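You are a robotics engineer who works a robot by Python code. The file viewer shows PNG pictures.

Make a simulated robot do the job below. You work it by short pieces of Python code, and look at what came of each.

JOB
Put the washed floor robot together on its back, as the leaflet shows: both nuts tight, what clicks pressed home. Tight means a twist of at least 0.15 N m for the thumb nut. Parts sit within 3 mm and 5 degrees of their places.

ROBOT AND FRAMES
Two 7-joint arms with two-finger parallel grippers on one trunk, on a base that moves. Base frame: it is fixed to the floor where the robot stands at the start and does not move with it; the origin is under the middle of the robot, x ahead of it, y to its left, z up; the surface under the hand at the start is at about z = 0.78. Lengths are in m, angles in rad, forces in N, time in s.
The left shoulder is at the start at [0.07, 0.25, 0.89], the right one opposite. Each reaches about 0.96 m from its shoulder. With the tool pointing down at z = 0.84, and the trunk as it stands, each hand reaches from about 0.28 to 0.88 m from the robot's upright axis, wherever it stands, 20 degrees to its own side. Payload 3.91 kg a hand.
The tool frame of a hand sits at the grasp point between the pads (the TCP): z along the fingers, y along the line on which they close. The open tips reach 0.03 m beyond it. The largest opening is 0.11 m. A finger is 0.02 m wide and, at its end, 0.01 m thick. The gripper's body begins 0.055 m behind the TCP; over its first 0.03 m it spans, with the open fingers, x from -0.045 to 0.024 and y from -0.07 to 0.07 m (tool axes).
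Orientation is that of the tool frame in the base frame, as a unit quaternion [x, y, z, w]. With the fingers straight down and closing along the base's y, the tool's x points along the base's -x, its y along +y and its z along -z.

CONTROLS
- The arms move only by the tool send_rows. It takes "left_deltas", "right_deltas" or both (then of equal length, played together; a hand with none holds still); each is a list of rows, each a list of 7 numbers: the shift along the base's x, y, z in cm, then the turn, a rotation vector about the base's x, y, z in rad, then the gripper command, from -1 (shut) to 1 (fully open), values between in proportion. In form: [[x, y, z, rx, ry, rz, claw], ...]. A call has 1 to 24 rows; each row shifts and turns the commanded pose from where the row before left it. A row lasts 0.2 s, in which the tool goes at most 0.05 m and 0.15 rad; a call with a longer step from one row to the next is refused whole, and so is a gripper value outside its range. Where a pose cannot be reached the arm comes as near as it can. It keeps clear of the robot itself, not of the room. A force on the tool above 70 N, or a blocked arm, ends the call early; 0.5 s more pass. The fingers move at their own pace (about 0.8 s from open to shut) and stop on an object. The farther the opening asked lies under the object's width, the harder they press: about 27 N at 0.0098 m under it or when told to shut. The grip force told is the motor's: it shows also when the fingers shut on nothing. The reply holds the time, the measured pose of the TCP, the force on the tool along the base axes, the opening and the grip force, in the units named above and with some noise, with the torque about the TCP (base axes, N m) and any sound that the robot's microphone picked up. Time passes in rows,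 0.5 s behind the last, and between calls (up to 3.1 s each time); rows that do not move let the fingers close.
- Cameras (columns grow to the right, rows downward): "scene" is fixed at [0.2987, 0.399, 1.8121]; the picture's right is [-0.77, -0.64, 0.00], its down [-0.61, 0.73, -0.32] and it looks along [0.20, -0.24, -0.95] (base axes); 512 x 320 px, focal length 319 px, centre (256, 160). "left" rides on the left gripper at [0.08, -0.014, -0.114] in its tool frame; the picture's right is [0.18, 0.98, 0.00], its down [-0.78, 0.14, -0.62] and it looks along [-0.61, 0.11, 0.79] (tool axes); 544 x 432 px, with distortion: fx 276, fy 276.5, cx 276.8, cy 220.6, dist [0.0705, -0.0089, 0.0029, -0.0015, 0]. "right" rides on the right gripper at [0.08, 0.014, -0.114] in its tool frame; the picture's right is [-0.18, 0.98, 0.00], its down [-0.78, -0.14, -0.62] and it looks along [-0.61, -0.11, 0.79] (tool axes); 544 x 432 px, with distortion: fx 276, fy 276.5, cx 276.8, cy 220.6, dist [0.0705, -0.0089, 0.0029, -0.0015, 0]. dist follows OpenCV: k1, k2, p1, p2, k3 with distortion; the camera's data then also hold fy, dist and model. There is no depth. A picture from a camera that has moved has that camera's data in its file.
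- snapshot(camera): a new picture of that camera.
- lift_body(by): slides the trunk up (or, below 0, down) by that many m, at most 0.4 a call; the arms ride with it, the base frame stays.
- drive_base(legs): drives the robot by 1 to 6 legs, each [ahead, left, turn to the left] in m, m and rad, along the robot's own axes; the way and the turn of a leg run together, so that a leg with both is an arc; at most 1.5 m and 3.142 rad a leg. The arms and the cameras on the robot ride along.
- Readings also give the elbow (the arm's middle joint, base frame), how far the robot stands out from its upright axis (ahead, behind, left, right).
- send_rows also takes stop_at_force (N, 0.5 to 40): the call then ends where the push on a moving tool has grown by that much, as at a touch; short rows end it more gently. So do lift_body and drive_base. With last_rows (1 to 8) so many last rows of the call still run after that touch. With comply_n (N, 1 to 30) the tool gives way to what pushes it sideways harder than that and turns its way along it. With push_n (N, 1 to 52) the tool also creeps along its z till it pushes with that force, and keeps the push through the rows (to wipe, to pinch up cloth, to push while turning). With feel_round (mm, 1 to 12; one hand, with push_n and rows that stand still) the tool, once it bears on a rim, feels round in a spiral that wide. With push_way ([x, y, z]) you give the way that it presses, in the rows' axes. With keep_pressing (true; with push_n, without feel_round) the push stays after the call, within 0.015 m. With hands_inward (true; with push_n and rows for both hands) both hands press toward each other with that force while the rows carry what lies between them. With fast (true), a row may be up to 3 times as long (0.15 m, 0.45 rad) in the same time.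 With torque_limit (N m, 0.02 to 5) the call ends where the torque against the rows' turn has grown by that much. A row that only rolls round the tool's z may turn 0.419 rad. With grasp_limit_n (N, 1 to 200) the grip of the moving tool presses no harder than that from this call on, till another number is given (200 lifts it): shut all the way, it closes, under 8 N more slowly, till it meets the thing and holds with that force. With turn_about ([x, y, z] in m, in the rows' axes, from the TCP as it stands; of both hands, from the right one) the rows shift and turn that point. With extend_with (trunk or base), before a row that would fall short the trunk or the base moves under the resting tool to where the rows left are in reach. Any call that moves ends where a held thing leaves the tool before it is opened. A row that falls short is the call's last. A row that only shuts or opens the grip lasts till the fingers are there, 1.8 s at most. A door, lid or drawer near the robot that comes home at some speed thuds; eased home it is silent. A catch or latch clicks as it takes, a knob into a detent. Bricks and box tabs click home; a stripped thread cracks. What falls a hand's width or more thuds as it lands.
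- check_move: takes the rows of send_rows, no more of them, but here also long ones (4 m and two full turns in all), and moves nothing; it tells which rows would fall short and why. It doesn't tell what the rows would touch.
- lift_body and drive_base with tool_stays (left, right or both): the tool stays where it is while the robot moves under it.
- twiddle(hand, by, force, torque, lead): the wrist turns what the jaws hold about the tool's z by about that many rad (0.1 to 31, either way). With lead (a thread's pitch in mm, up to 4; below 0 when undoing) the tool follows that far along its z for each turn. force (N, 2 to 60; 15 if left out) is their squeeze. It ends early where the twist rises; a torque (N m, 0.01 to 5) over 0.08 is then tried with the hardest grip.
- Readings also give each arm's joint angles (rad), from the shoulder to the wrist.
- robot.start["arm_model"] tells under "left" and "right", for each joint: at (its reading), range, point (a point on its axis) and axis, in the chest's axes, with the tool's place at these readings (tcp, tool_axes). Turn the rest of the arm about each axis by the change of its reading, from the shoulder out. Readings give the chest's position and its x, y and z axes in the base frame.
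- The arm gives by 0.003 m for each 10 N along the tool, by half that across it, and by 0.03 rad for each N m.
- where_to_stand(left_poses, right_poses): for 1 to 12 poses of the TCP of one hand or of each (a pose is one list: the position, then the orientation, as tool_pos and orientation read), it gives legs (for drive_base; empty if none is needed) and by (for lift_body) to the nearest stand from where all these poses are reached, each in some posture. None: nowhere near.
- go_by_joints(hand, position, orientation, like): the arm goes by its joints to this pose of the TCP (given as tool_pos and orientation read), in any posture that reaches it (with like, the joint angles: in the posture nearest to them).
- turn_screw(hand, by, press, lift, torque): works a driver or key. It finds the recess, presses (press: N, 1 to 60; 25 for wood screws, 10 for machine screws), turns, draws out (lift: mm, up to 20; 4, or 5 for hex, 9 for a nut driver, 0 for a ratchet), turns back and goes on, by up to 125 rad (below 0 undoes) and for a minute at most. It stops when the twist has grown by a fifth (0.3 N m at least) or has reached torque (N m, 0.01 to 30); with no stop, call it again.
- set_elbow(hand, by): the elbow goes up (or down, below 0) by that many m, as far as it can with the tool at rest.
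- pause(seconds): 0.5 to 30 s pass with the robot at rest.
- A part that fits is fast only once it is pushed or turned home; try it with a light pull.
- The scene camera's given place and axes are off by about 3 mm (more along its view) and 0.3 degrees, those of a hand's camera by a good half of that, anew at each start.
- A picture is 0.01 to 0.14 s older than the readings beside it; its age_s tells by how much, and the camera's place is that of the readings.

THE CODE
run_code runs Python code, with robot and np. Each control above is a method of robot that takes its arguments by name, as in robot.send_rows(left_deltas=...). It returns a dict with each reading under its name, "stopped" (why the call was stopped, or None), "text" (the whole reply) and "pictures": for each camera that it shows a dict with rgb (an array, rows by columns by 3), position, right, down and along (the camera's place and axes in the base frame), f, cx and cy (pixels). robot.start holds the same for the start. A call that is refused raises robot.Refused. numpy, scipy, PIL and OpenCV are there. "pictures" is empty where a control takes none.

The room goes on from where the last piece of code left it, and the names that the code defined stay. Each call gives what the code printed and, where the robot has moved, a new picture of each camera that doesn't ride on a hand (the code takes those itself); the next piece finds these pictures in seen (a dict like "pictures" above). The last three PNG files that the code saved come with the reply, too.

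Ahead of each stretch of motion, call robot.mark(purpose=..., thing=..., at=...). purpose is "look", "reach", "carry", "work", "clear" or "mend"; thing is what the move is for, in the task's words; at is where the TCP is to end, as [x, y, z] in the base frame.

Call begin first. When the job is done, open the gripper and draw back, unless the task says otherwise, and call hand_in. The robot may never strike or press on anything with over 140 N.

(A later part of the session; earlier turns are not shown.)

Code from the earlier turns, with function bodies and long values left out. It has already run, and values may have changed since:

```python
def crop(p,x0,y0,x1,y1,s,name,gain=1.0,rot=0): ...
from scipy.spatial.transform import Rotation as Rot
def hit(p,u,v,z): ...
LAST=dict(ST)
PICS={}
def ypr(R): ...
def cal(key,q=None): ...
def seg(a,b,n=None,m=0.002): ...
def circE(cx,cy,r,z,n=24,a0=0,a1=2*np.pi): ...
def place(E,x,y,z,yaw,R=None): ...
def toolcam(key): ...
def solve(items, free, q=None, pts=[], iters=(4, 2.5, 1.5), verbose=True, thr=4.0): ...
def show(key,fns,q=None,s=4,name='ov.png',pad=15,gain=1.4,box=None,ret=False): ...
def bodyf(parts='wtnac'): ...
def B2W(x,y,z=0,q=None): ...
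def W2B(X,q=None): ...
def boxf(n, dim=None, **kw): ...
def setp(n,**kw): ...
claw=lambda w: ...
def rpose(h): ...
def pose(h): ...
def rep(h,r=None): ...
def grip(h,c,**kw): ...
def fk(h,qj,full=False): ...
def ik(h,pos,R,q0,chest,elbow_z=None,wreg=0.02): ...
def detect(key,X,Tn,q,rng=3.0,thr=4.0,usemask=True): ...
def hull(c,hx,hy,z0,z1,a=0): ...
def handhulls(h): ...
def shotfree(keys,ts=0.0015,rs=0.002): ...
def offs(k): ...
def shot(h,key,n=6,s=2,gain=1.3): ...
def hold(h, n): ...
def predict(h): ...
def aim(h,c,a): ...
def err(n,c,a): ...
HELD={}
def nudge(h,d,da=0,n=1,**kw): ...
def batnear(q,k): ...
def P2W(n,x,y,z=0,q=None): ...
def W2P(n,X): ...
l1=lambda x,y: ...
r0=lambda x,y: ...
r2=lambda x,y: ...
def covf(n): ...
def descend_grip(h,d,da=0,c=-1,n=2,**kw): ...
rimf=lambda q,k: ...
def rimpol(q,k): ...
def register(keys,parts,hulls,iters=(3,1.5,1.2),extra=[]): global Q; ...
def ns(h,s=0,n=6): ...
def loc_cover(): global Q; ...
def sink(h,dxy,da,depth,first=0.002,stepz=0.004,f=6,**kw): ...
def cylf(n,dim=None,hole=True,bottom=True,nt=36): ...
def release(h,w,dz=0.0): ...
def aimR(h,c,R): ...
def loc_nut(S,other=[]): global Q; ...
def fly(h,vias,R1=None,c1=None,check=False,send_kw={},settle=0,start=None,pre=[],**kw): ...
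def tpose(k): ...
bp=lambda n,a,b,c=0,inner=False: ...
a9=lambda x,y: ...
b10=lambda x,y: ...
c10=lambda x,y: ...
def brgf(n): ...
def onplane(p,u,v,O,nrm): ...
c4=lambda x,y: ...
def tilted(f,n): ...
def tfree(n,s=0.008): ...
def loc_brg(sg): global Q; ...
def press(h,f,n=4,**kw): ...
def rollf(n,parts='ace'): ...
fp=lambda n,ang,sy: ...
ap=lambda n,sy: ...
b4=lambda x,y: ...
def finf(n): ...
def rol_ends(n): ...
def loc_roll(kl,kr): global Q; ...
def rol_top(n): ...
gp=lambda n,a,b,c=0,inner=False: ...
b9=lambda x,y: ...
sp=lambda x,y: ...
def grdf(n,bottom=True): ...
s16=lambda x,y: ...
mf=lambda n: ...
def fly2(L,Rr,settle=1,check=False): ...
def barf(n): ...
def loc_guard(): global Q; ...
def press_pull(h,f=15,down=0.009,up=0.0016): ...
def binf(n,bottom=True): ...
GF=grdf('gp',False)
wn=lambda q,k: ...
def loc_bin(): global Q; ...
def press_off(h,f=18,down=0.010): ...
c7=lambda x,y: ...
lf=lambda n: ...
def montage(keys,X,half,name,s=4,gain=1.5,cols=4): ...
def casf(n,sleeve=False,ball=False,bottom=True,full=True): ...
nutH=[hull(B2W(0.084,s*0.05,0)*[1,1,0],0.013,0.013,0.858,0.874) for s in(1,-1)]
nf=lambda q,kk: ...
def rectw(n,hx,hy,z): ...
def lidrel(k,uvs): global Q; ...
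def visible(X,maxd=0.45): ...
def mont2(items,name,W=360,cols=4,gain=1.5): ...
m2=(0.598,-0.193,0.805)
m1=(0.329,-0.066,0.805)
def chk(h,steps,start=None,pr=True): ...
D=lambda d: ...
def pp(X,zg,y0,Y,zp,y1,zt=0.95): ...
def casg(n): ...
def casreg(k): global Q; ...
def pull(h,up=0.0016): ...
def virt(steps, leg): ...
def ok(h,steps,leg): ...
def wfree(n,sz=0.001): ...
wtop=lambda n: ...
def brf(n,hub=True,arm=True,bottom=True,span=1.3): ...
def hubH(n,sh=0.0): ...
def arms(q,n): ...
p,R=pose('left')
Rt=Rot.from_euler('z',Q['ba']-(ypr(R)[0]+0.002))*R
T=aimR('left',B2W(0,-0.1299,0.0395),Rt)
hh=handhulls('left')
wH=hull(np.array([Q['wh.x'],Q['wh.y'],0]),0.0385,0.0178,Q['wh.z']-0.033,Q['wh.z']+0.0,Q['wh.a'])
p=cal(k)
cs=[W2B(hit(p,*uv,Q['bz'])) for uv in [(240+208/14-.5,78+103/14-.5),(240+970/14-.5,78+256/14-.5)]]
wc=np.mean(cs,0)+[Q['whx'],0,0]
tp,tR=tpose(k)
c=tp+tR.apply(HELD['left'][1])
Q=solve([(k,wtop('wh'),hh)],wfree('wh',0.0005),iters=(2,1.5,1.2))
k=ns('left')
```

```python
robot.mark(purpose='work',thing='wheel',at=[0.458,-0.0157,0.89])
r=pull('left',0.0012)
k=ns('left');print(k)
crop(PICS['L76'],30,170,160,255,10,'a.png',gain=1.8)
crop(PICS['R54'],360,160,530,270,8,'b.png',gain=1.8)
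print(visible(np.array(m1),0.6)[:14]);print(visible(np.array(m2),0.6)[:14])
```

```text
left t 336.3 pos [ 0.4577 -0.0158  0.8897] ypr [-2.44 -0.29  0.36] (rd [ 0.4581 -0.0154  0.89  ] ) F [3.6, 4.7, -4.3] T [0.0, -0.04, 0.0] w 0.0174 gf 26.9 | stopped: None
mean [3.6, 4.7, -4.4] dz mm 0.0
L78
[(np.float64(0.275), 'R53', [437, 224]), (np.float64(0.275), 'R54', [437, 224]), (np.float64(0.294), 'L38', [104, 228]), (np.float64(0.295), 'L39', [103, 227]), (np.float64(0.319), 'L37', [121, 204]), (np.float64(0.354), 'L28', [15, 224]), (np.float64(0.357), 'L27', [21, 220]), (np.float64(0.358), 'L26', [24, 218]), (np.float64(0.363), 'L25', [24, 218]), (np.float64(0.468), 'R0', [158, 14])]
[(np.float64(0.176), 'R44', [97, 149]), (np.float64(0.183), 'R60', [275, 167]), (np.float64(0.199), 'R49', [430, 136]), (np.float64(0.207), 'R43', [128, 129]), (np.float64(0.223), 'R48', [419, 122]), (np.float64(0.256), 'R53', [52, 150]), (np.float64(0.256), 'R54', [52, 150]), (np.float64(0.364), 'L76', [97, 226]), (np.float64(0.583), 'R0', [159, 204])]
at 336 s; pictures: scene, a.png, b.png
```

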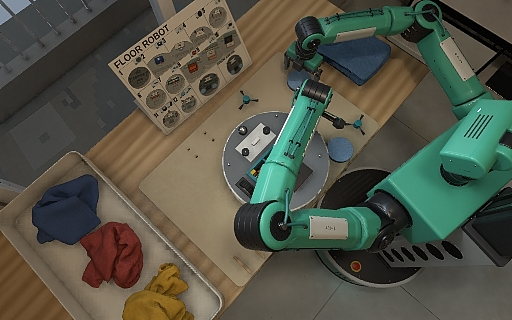

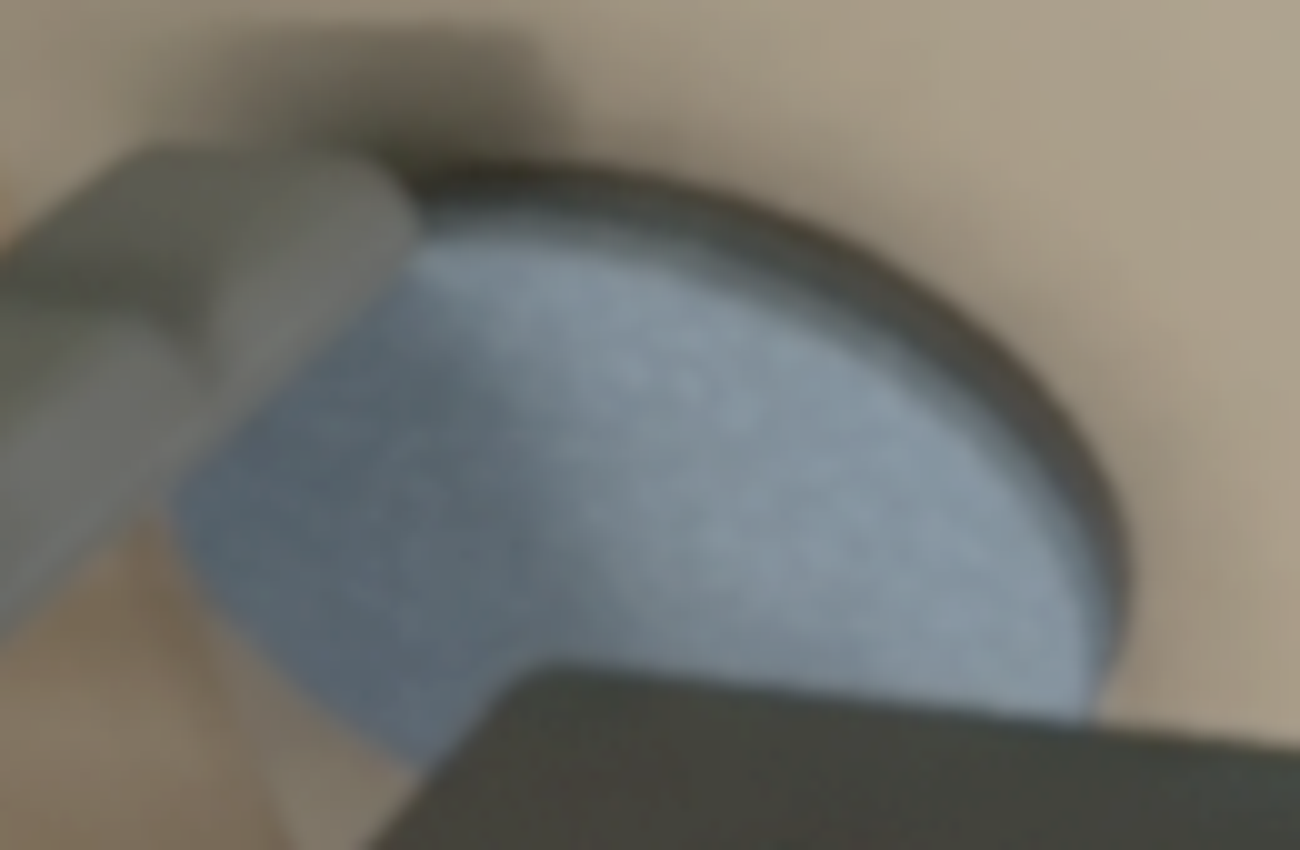

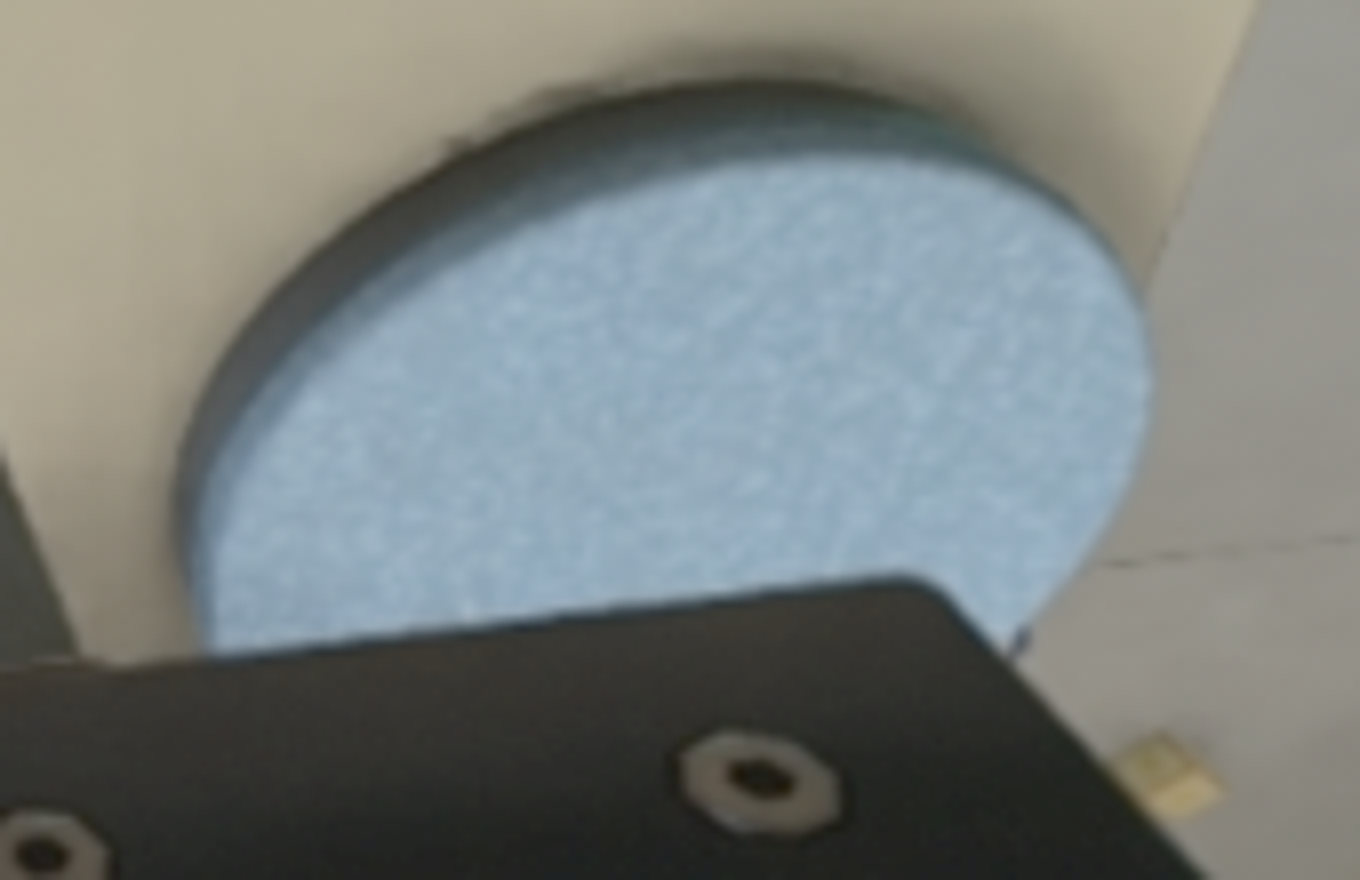

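```python
def mopf(n,near=True,bottom=True,span=1.45,nb=16):
    Q0=dict(Q)
    def f(q,k):
        cl=np.array(PICS[k]['position'])-[Q0[n+'.x'],Q0[n+'.y'],Q0[n+'.z']];a=np.arctan2(cl[1],cl[0])
        sp=np.arccos(min(0.99,Q0['mop.r']/np.hypot(*cl[:2])))   # the near side wall shows within this angle
        E=circE(0,0,q['mop.r'],0,40,a+sp+0.15,a+2*np.pi-sp-0.15)
        if near: E+=circE(0,0,q['mop.r'],0,12,a-sp+0.5,a+sp-0.5)
        if bottom: E+=circE(0,0,q['mop.rb'],-q['mop.h'],nb,a-sp+0.45,a+sp-0.45)
        return place(E,q[n+'.x'],q[n+'.y'],q[n+'.z'],0)
    return f
setp('mop',r=0.044,rb=0.043,h=0.015);setp('m2',x=0.5975,y=-0.1935,z=0.809);setp('m1',z=0.809)
fre={'mop.r':(0.044,0.002),'mop.rb':(0.043,0.002),'mop.h':(0.015,0.003)}
for n in('m1','m2'): fre.update({n+'.x':(Q[n+'.x'],0.003),n+'.y':(Q[n+'.y'],0.003),n+'.z':(0.809,0.003)})
fre.update(shotfree(['R60','R44','R49'],ts=0.0008))
items=[('R60',mopf('m2',near=False,bottom=False),[]),('R44',mopf('m2'),[]),('R49',mopf('m2'),[]),('R54',mopf('m2'),[]),('L76',mopf('m2'),[]),('R54',mopf('m1'),[]),('S1',mf('m1'),[]),('S1',mf('m2'),[]),('R0',mopf('m1'),[])]
Q=solve(items,fre,iters=(3,2,1.5,1.2))
show('R54',[mopf('m1')],s=7,name='a.png');show('R60',[mopf('m2')],s=5,name='b.png');show('R49',[mopf('m2')],s=5,name='c.png')
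```

```text
R60:40/0.06 R44:49/0.10 R49:38/0.29 R54:49/0.17 L76:30/0.16 R54:30/0.24 S1:60/0.20 S1:60/0.18 R0:40/0.25
mop.r=0.0438(0.1), mop.rb=0.0438(0.2), mop.h=0.0150(0.4), m1.x=0.3292(0.1), m1.y=-0.0661(0.1), m1.z=0.8089(0.2), m2.x=0.5972(0.2), m2.y=-0.1923(0.1), m2.z=0.8089(0.2)
at 336 s; pictures: a.png, b.png, c.png
```

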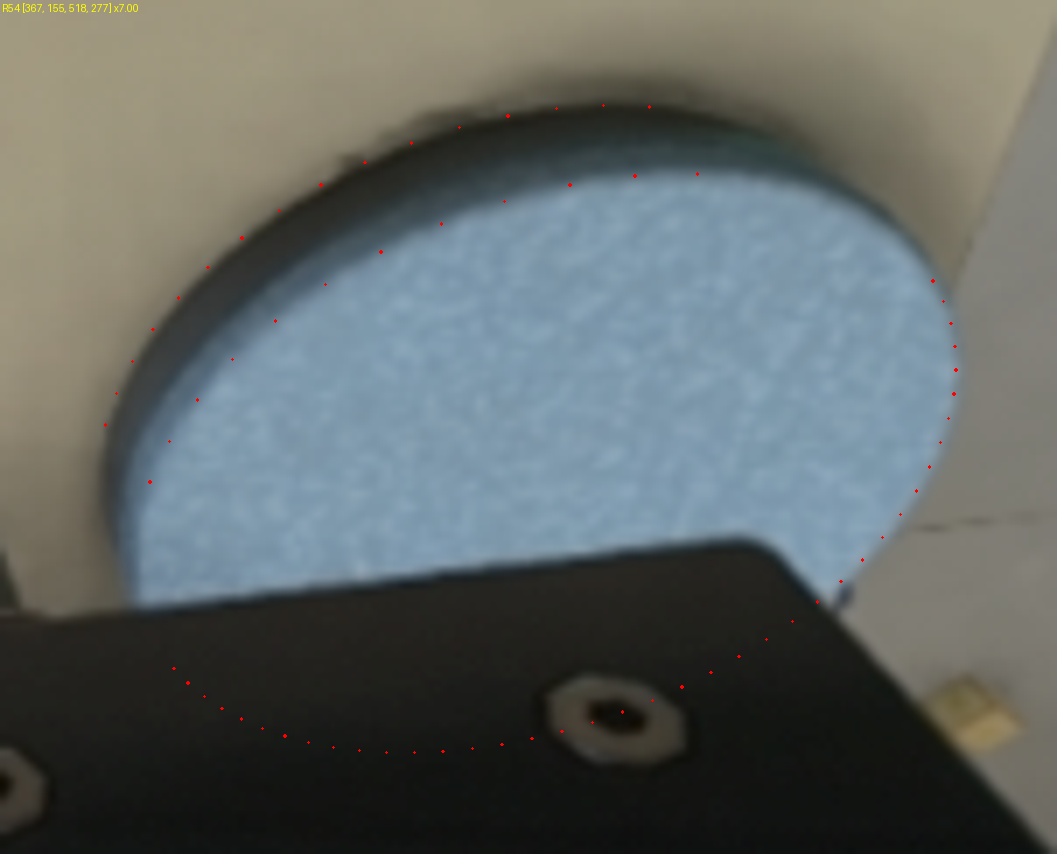

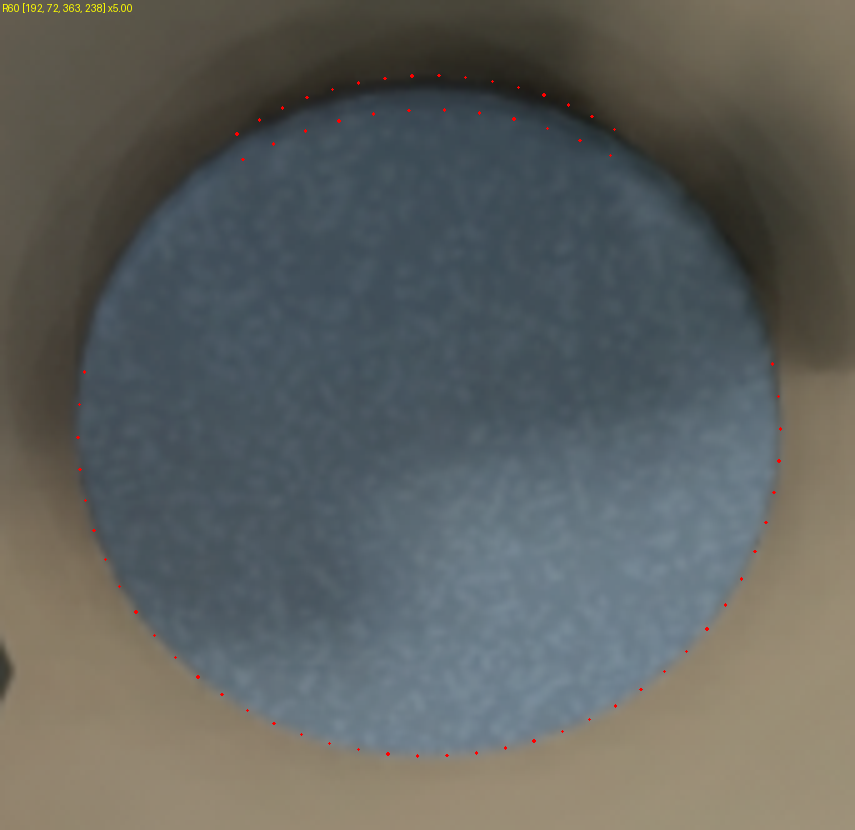

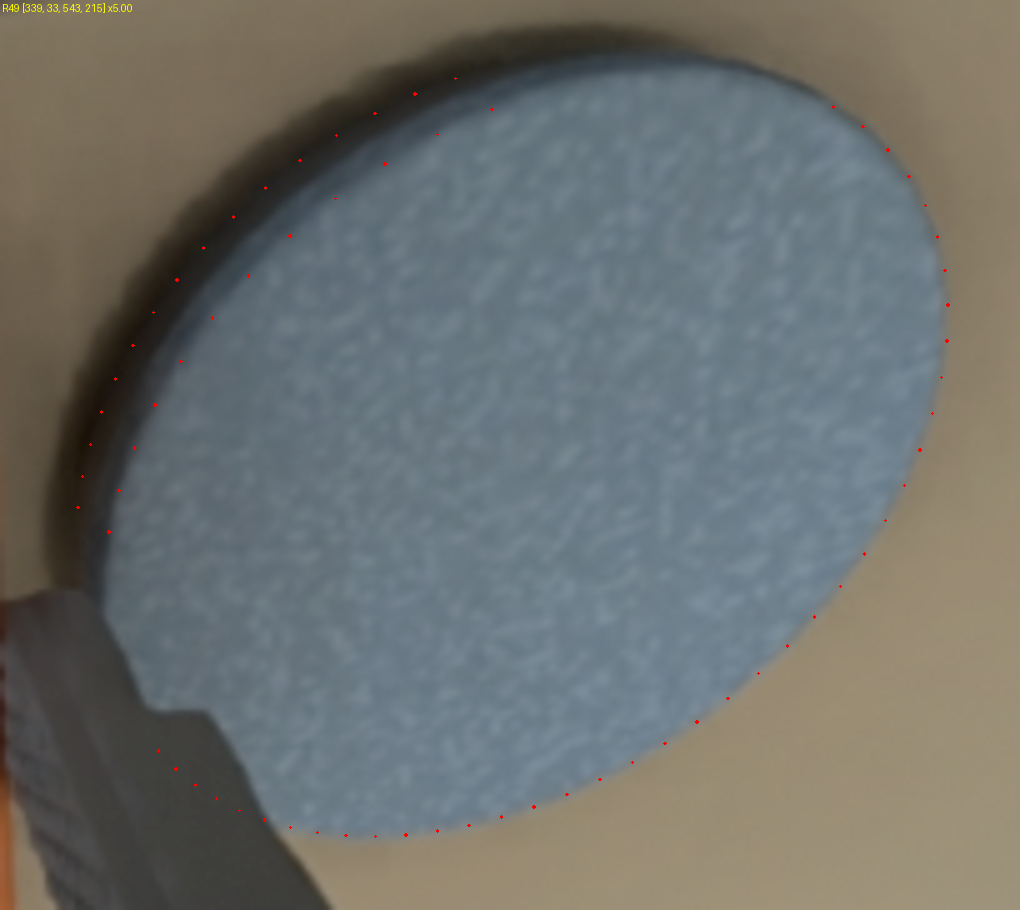

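```python
def pegf(n):
    Q0=dict(Q)
    def f(q,k):
        c0=B2W(Q0[n+'.x'],Q0[n+'.y'],0,Q0);cl=np.array(PICS[k]['position'])-c0;a=np.arctan2(cl[1],cl[0]);r=q['peg.r'];h=q['peg.h']
        E=circE(0,0,r,0,7,a-1.2,a+1.2)+circE(0,0,r-0.0004,h-0.0003,7,a+np.pi-1.1,a+np.pi+1.1)
        for s in(1,-1):
            x,y=r*np.cos(a+s*np.pi/2),r*np.sin(a+s*np.pi/2);E.append(seg((x,y,0),(x,y,h),n=4,m=0.002))
        return place(E,*B2W(q[n+'.x'],q[n+'.y'],0,q),0)
    return f
setp('peg',r=0.004,h=0.009)
for n,(x,y) in dict(pBL=(0.0957,0.1135),pBR=(0.0957,-0.1135),pML=(-0.0977,0.0995),pMR=(-0.0977,-0.0995)).items(): setp(n,x=x,y=y)
views=dict(pBL=['L33','L32','L43','L42','L65','L66'],pBR=['L37','L65','L66','L76'],pML=['L43','L42'],pMR=['L38','L37','L39'])
print({k:(f'{k}.t0' in Q and abs(Q[f'{k}.t0'])>0) for v in views.values() for k in v})
for n,ks in views.items():
    for k in ks:
        q=solve([(k,pegf(n),[])],{n+'.x':(Q[n+'.x'],0.003),n+'.y':(Q[n+'.y'],0.003)},iters=(3,2,1.5),verbose=False,thr=2.5)
        print(n,k,round(q[n+'.x'],4),round(q[n+'.y'],4))
```

```text
{'L33': np.True_, 'L32': np.True_, 'L43': np.True_, 'L42': np.True_, 'L65': np.True_, 'L66': np.True_, 'L37': np.True_, 'L76': np.True_, 'L38': np.True_, 'L39': np.True_}
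pBL L33 0.0957 0.1138
pBL L32 0.0958 0.1137
pBL L43 0.0957 0.1138
pBL L42 0.0958 0.1138
pBL L65 0.0959 0.1141
pBL L66 0.0957 0.1143
pBR L37 0.0959 -0.1142
pBR L65 0.096 -0.1138
pBR L66 0.0961 -0.1138
pBR L76 0.0961 -0.1137
pML L43 -0.0978 0.0994
pML L42 -0.098 0.0996
pMR L38 -0.0981 -0.0999
pMR L37 -0.0983 -0.1001
pMR L39 -0.0982 -0.1001
at 336 s; pictures: none, as the robot has not moved
```

```python
for n,(x,y) in dict(pBL=(0.0959,0.1139),pBR=(0.0959,-0.1139),pML=(-0.098,0.0998),pMR=(-0.098,-0.0999)).items(): setp(n,x=x,y=y)
robot.mark(purpose='clear',thing='wheel',at=[0.458,-0.0157,0.93])
release('left',0.027)
p,R=pose('left')
robot.mark(purpose='reach',thing='mop pad',at=[0.3292,-0.0661,0.826])
fly('left',[(p[0],p[1],0.94),(0.3292,-0.0661,0.935),(0.3292,-0.0661,0.858)],D(54),claw(0.108),settle=1,rad=0.028,rspan=(0.22,0.8),cspan=(0.25,0.75))
k=ns('left');print(k)
show(k,[mopf('m1'),rimf],s=2.5,name='ov.png',box=(0,0,544,300),gain=1.6)
```

```text
left t 337.8 pos [ 0.4585 -0.0152  0.8897] ypr [-2.48 -0.06  0.3 ] (rd [ 0.4585 -0.0154  0.8899] ) F [0.9, -0.5, -0.2] T [-0.01, 0.01, 0.01] w 0.0273 gf 0.1 | stopped: None
left t 340.8 pos [ 0.3263 -0.0679  0.8606] ypr [54.19 -0.27  0.13] (rd [ 0.3257 -0.0673  0.8603] ) F [-0.2, 0.4, 0.8] T [-0.03, -0.02, 0.01] w 0.1083 gf 0.1 | stopped: None
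L79
at 341 s; pictures: scene, ov.png
```

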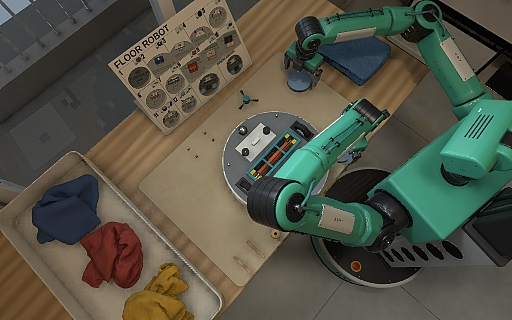

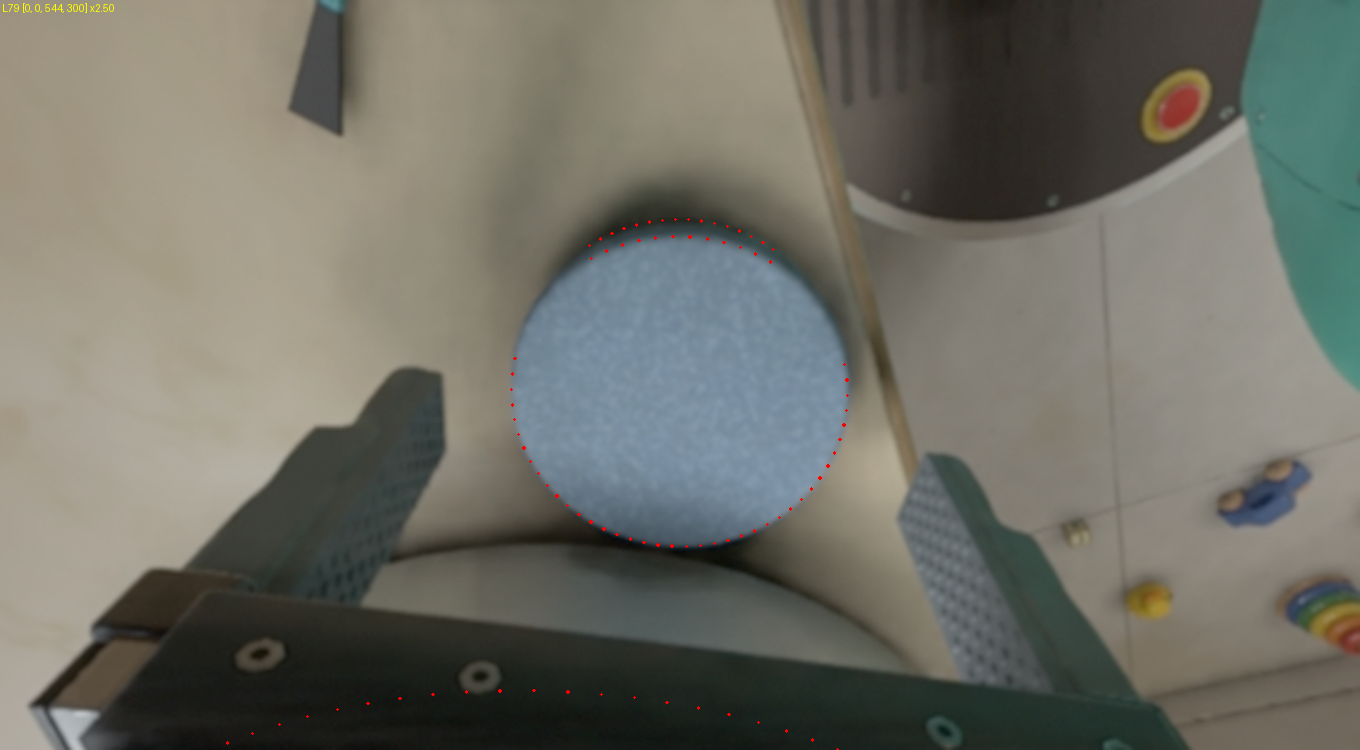

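```python
k='L79';hh=handhulls('left')
def mfree(n,sz=0.001): return {n+'.x':(Q[n+'.x'],0.004),n+'.y':(Q[n+'.y'],0.004),n+'.z':(Q[n+'.z'],sz)}
setp('mh',x=Q['m1.x'],y=Q['m1.y'],z=Q['m1.z'],a=0)
Q=solve([(k,mopf('mh',bottom=False),hh)],mfree('mh'),iters=(3,2,1.5))
p,R=tpose(k);g=np.array([Q['mh.x'],Q['mh.y'],Q['mh.z']-0.015+0.0032+0.0287]);print(g-p)
assert np.abs((g-p)[:2]).max()<0.006
r=descend_grip('left',g-p,n=3)
k=ns('left');hh=handhulls('left');print(k)
Q=solve([(k,mopf('mh',bottom=False),hh)],mfree('mh'),iters=(4,3,2,1.5))
hold('left','mh');print(HELD['left'])
show(k,[mopf('mh')],s=4,name='ov2.png',gain=1.6,pad=40)
```

```text
L79:52/0.13
mh.x=0.3291(0.1), mh.y=-0.0659(0.1), mh.z=0.8088(0.3)
[ 0.0028  0.002  -0.0349]
left t 342.6 pos [ 0.3316 -0.0657  0.8246] ypr [53.97  0.02 -0.11] (rd [ 0.3301 -0.0666  0.8258] ) F [-0.5, 1.1, 0.0] T [0.02, 0.0, 0.01] w 0.0868 gf 26.8 | stopped: None
L80
L80:21/0.28
mh.x=0.3317(0.1), mh.y=-0.0659(0.2), mh.z=0.8085(0.3)
('mh', array([ 0.    , -0.0002,  0.0161]), np.float64(-0.942011044000024))
at 343 s; pictures: scene, ov2.png
```

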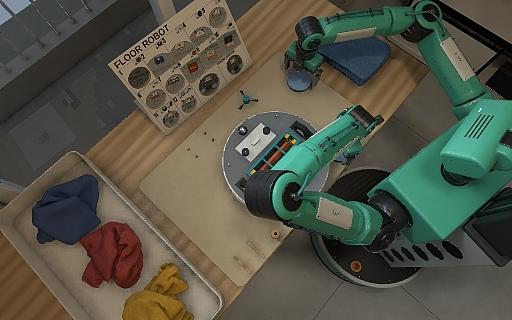

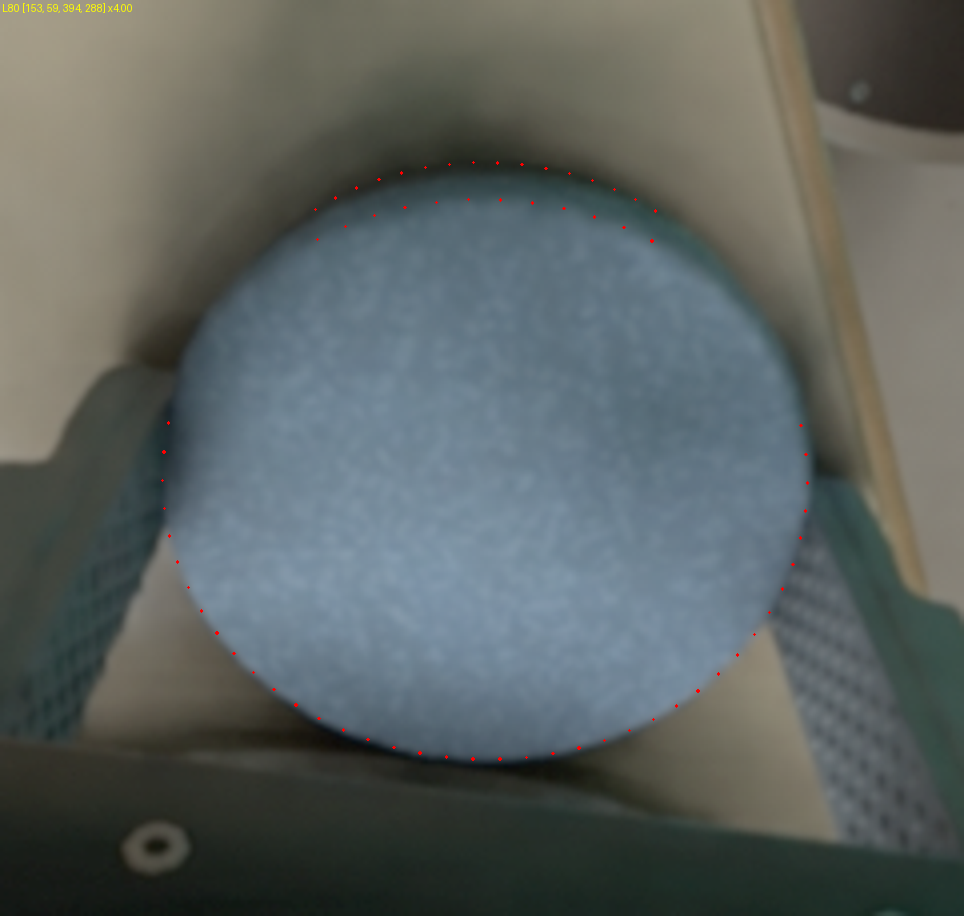

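```python
p,R=pose('left');Rt=D(54)
T=aimR('left',B2W(Q['pML.x'],Q['pML.y'],0.029),Rt)
robot.mark(purpose='carry',thing='mop pad',at=(T-[0,0,0.014]).tolist())
fly('left',[(p[0]-0.003,p[1]-0.004,0.936),(T[0],T[1],0.936),T],Rt,None,settle=2,rad=0.025)
k=ns('left');predict('left');print(k)
for i in range(3): Q[f'{k}.t{i}']=float(np.array(LAST['left_tool_pos'])[i]-toolcam(k)[0][i])*0.6;Q[f'{k}.r{i}']=0.
c=B2W(Q['nx'],0,0.013);setp('lp',x=c[0],y=c[1],z=c[2],a=Q['ba'])
show(k,[mopf('mh'),bodyf('wn'),covf('c3'),GF,rimf,lf('lp')],s=2.5,name='ov.png',box=(0,0,544,300),gain=1.7)
```

```text
left t 346.5 pos [0.3691 0.2154 0.9022] ypr [54.06 -0.05 -0.08] (rd [0.3682 0.216  0.903 ] ) F [0.3, -0.4, 0.0] T [-0.03, 0.01, -0.03] w 0.0868 gf 26.8 | stopped: None
L81
at 346 s; pictures: scene, ov.png
```

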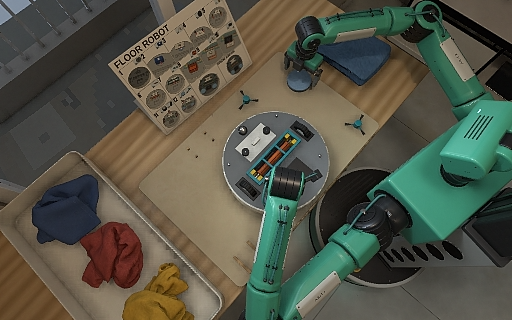

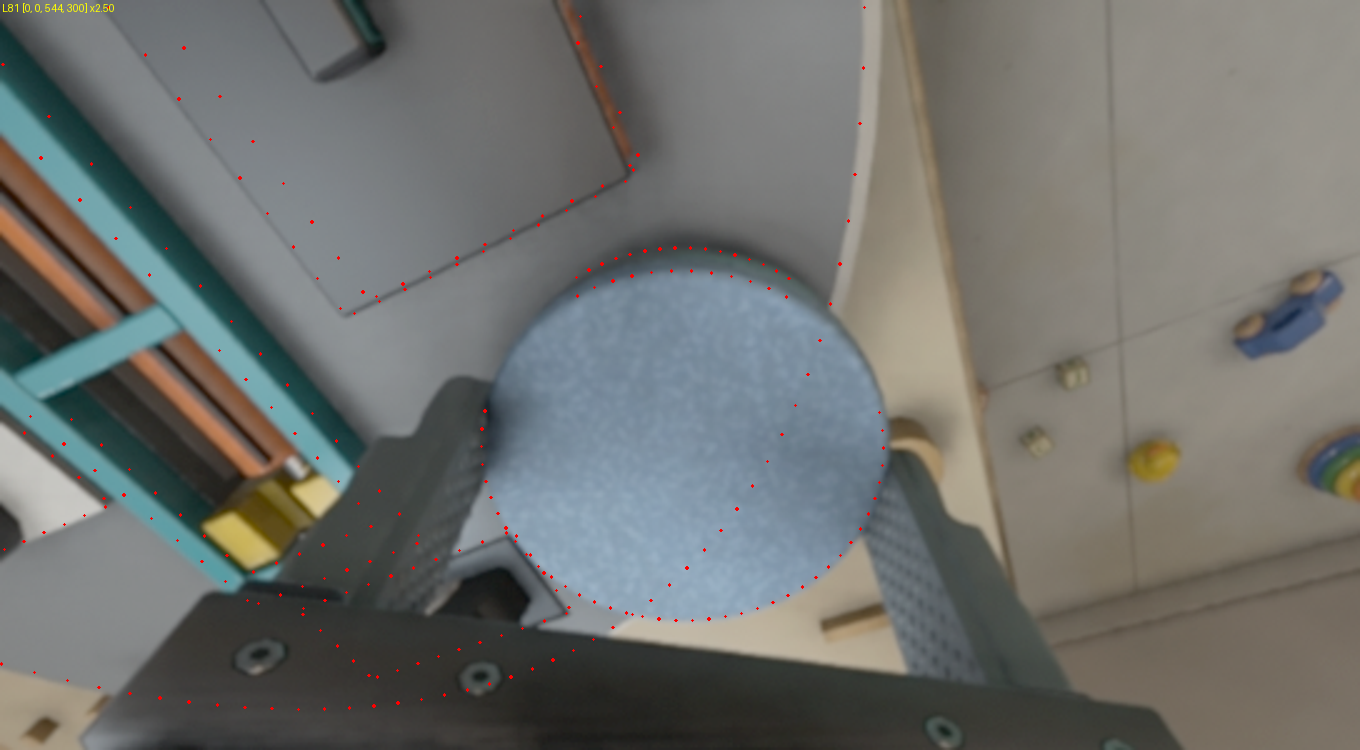

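```python
k='L81';hh=handhulls('left')
def cylH(n,r,z0,z1): 
    th=np.linspace(0,2*np.pi,16,endpoint=False);return np.array([[Q[n+'.x']+r*np.cos(t),Q[n+'.y']+r*np.sin(t),z] for t in th for z in(z0,z1)])
mH=cylH('mh',0.0455,Q['mh.z']-0.015,Q['mh.z'])
tyH=[hull(B2W(0,s*0.13,0)*[1,1,0],0.029,0.010,0.856,0.877,Q['ba']) for s in(1,-1)]
gH=hull(B2W(0.008,0,0)*[1,1,0],0.029,0.0996,0.856,0.8665,Q['ba'])
fre={**shotfree([k]),'lp.x':(Q['lp.x'],0.0005),'lp.y':(Q['lp.y'],0.0005),'lp.z':(Q['lp.z'],0.001),'lp.a':(Q['lp.a'],0.005)}
def hullsat(k):  # hand hulls as they stood in picture k
    return []
items=[(k,rimf,hh+[mH]),(k,lf('lp'),hh+[mH]),(k,bodyf('w'),hh+[mH,gH]+tyH),(k,covf('c3'),hh+nutH+[gH]),('L76',lf('lp'),[]),('L71',lf('lp'),[])]
Q=solve(items,fre,iters=(2,1.5,1.2));offs(k);print(W2B([Q['lp.x'],Q['lp.y'],Q['lp.z']]))
Q=solve([(k,mopf('mh',bottom=False),hh)],mfree('mh',0.0005),iters=(3,2,1.5))
goal=B2W(Q['pML.x'],Q['pML.y'],0.015);d,_=err('mh',goal,0)
tp,tR=tpose(k);print('by grasp',(tp+tR.apply(HELD['left'][1])-goal)*1000,np.degrees(ypr(tR)))
show(k,[mopf('mh'),bodyf('w'),covf('c3'),rimf,lf('lp')],s=4,name='ov.png',box=(10,0,370,270),gain=1.7)
```

```text
L81:5/0.19 L81:23/0.27 L81:1/0.21 L81:4/0.09 L76:20/0.16 L71:14/0.10
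lp.x=0.3848(0.1), lp.y=0.1164(0.1), lp.z=0.8684(0.2), lp.a=-0.0416(2.4)
L81 fit off mm [-0.9  0.7 -1. ] rot mrad [ 0.1  0.3 -0.4] rd-cam [-0.9  0.6  0.8] [-1.6  0.7  0.8]
[-0.0794  0.0003  0.0125]
L81:23/0.25
mh.x=0.3680(0.2), mh.y=0.2156(0.1), mh.z=0.8857(0.3)
ERR mm [-2.17 -1.02 14.83] deg 0.09
by grasp [-1.891  -0.6343 14.2331] [54.0368 -0.0395 -0.0609]
at 346 s; pictures: ov.png
```

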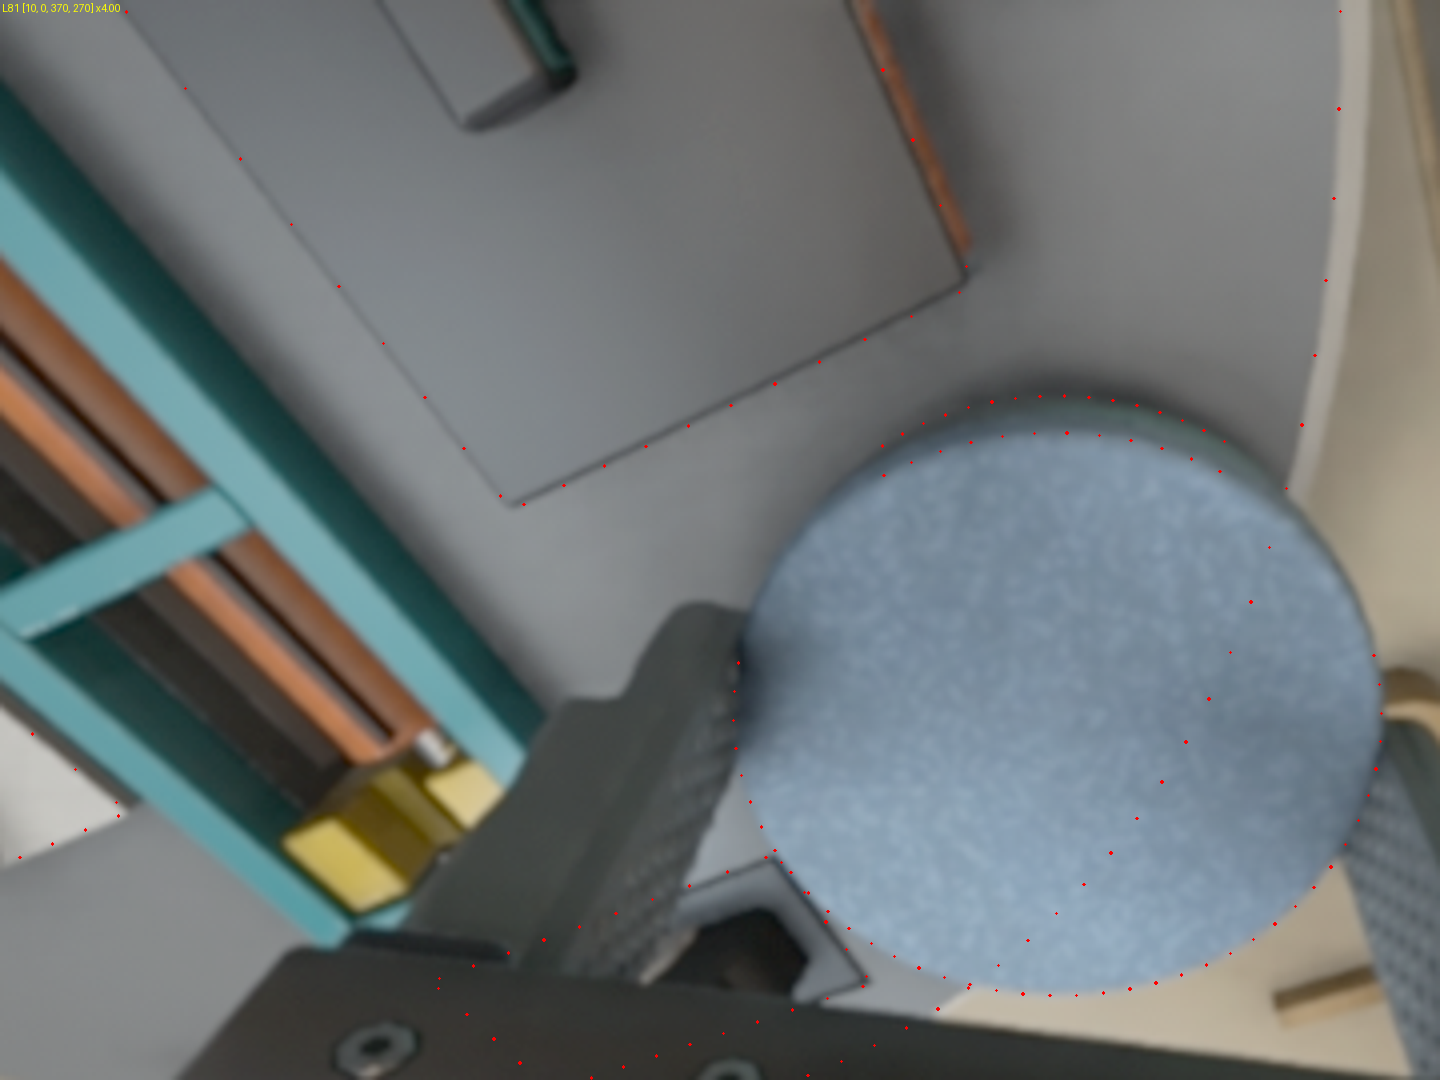

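```python
r=sink('left',(0.0020,0.0008),0,0.0175,first=0.0025,stepz=0.003,f=7)
def regmop(k,h,peg,extra=True):
    global Q
    hh=handhulls(h);predict(h);n=HELD[h][0]
    mH=cylH(n,0.0455,Q[n+'.z']-0.015,Q[n+'.z'])
    for i in range(3): Q[f'{k}.t{i}']=float(np.array(LAST[h+'_tool_pos'])[i]-toolcam(k)[0][i])*0.6;Q[f'{k}.r{i}']=0.
    Q=solve([(k,lf('lp'),hh+[mH]),(k,covf('c3'),hh+nutH+[gH])],shotfree([k]),iters=(4,3,2),verbose=False)
    Q=solve([(k,rimf,hh+[mH]),(k,lf('lp'),hh+[mH]),(k,bodyf('w'),hh+[mH,gH]+tyH),(k,covf('c3'),hh+nutH+[gH])],shotfree([k]),iters=(1.5,1.2));offs(k)
    tp,tR=tpose(k);c=tp+tR.apply(HELD[h][1]);setp(n,x=c[0],y=c[1],z=c[2])
    goal=B2W(Q[peg+'.x'],Q[peg+'.y'],0.015);print('by grasp',((c-goal)*1000).round(2),np.degrees(ypr(tR)).round(2))
    Q=solve([(k,mopf(n,bottom=False),hh)],mfree(n,0.0007),iters=(3,2,1.5))
    d,_=err(n,goal,Q[n+'.a'])
    show(k,[mopf(n),bodyf('w'),covf('c3'),rimf,lf('lp')],s=2.5,name='ov.png',box=(0,0,544,300),gain=1.7)
    return c-goal,d
k=ns('left');regmop(k,'left','pML')
```

```text
left t 348.8 pos [0.3711 0.2183 0.8877] ypr [53.99 -0.09 -0.08] (rd [0.3694 0.2186 0.8881] ) F [-1.7, 0.5, 0.6] T [0.02, 0.04, 0.03] w 0.0868 gf 27.1 | stopped: stopped in row 8 (left hand): the force on the tool changed by as much as was asked; the commanded pose now lies on the row's line, as far along as the tool got
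   >> heard: snap / stopped in row 8 (left hand): the force on the tool changed by as much as was asked; the commanded pose now lies on the row's line, as far along as the tool got
L82:0/0.00 L82:23/0.07 L82:0/0.00 L82:0/0.00

L82 fit off mm [-1.5  0.   0.3] rot mrad [-0.2  0.3 -0.1] rd-cam [-1.7  0.3  0.4] [-1.4  3.9  2. ]
by grasp [-0.48  1.6   1.01] [53.98 -0.07 -0.07]
L82:22/0.11
mh.x=0.3694(0.1), mh.y=0.2179(0.1), mh.z=0.8721(0.3)
ERR mm [-0.76  1.32  1.26] deg 0.0
at 349 s; pictures: scene, ov.png
```

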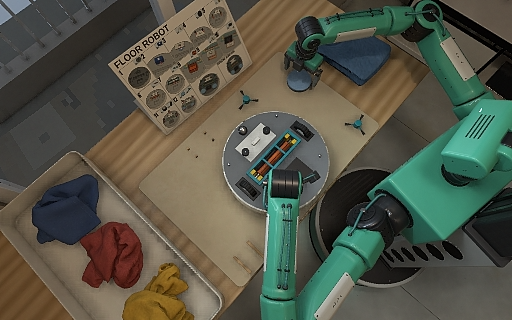

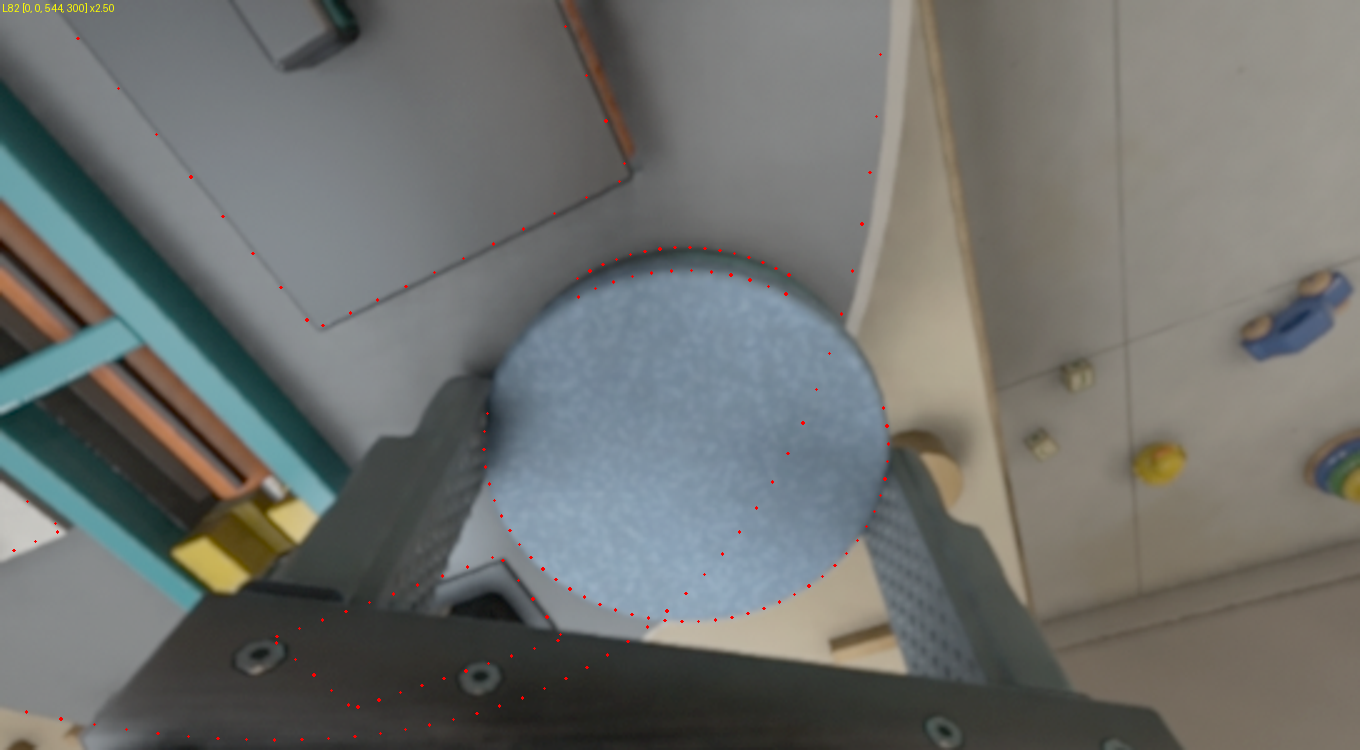

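```python
robot.mark(purpose='work',thing='mop pad',at=[0.370,0.2166,0.888])
r=pull('left',0.0016)
fre={**{f'brs.{a}':(Q[f'brs.{a}'],s) for a,s in dict(r=0.001,h=0.001,za=0.002,w0=0.001,w1=0.001,r1=0.002).items()}}
setp('brs',r1=0.043,w0=0.002,w1=0.005,h=0.020)
for n in('bA','bB'): fre.update({n+'.x':(Q[n+'.x'],0.003),n+'.y':(Q[n+'.y'],0.003),n+'.z':(0.8136,0.001),n+'.a':(Q[n+'.a'],0.05)})
items=[]
for n,ks in (('bA',('L66','L65','L74','L25')),('bB',('R54','R55'))):
    for k in ks: items+=[(k,brf(n,arm=False),[]),(k,brf(n,hub=False),[hubH(n)])]
fre.update(shotfree(['L74','R55','L25'],ts=0.001))
Q=solve(items,fre,iters=(3,2,1.5,1.2))
print(np.degrees([Q['bA.a'],Q['bB.a']]))
show('L74',[brf('bA')],s=6,name='a.png');show('R54',[brf('bB')],s=4,name='b.png')
```

```text
left t 349.6 pos [0.371  0.2183 0.8877] ypr [53.98 -0.08 -0.08] (rd [0.3694 0.2186 0.8881] ) F [-1.8, -0.1, -6.1] T [0.01, -0.01, 0.0] w 0.0868 gf 27.4 | stopped: None
mean [-2.46, 0.79, -6.04] dz mm 0.0
L66:26/0.19 L66:21/0.26 L65:26/0.07 L65:28/0.28 L74:23/0.07 L74:39/0.11 L25:25/0.08 L25:27/0.11 R54:24/0.07 R54:32/0.18 R55:19/0.17 R55:20/0.12
brs.r=0.0118(0.1), brs.h=0.0210(0.4), brs.za=0.0126(0.2), brs.w0=0.0024(0.1), brs.w1=0.0051(0.1), brs.r1=0.0432(0.2), bA.x=0.6943(0.6), bA.y=-0.0099(0.4), bA.z=0.8136(0.7), bA.a=1.6953(2.4), bB.x=0.3356(0.4), bB.y=-0.1815(0.2), bB.z=0.8145(0.7), bB.a=0.6613(2.2)
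[97.1359 37.888 ]
at 350 s; pictures: scene, a.png, b.png
```

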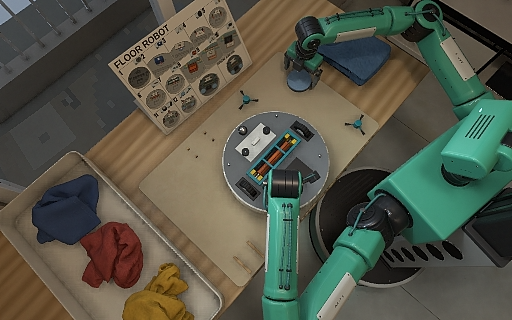

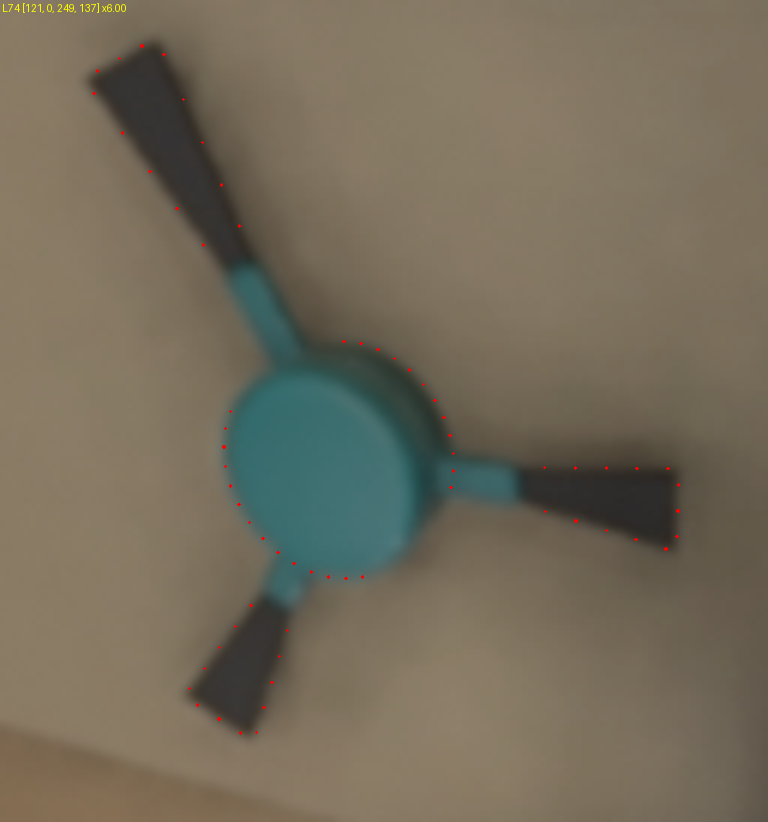

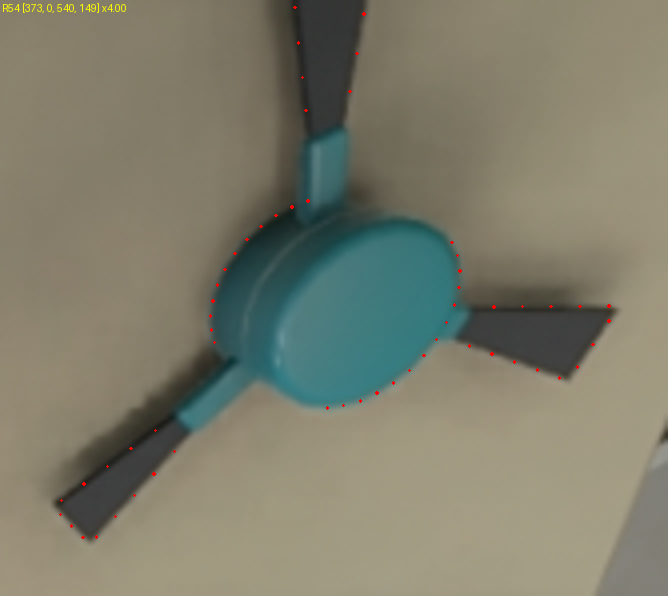

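```python
pBL=B2W(Q['pBL.x'],Q['pBL.y']);pBR=B2W(Q['pBR.x'],Q['pBR.y']);pMR=B2W(Q['pMR.x'],Q['pMR.y'])
up=[((0.371,0.218,0.935),D(54))]
for y0,y1 in((15,65.6),(30,80.6),(40,-29.4),(0,50.6)):
    print(y0,y1,end=' ');chk('left',up+pp((0.6943,-0.0099),0.8337,y0,pBL,0.896,y1,zt=0.935))
print(LAST["left joints allow a turn about the tool's z of"])
```

```text
15 65.6 every row is in reach
30 80.6 every row is in reach
40 -29.4 every row is in reach
0 50.6 every row is in reach
[4.887, -1.571]
at 350 s; pictures: scene
```

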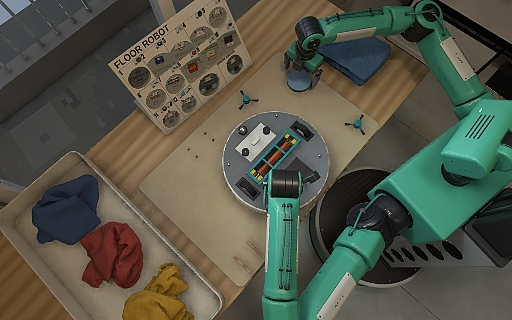

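```python
robot.mark(purpose='clear',thing='mop pad',at=[0.370,0.2166,0.925])
release('left',0.097)
k=ns('left');print(k)
p,R=pose('left')
robot.mark(purpose='reach',thing='side brush',at=[0.6943,-0.0099,0.834])
fly('left',[(p[0],p[1],0.938),(0.6943,-0.0099,0.935),(0.6943,-0.0099,0.858)],D(15),claw(0.04),settle=1,rad=0.03,rspan=(0.2,0.8),cspan=(0.2,0.7))
k=ns('left');print(k)
show(k,[brf('bA')],s=5,name='ov.png',gain=1.6,pad=30)
```

```text
left t 351.1 pos [0.3724 0.2189 0.8879] ypr [54.02  0.02  0.07] (rd [0.3714 0.2176 0.8891] ) F [-0.2, 0.3, 0.0] T [-0.01, -0.01, 0.0] w 0.0969 gf 0.1 | stopped: None
L83
left t 354.8 pos [ 0.6913 -0.0108  0.859 ] ypr [14.94 -0.27 -0.11] (rd [ 0.6913 -0.01    0.8589] ) F [0.6, -0.4, -0.5] T [-0.02, -0.01, -0.01] w 0.0398 gf 0.0 | stopped: None
L84
at 355 s; pictures: scene, ov.png
```

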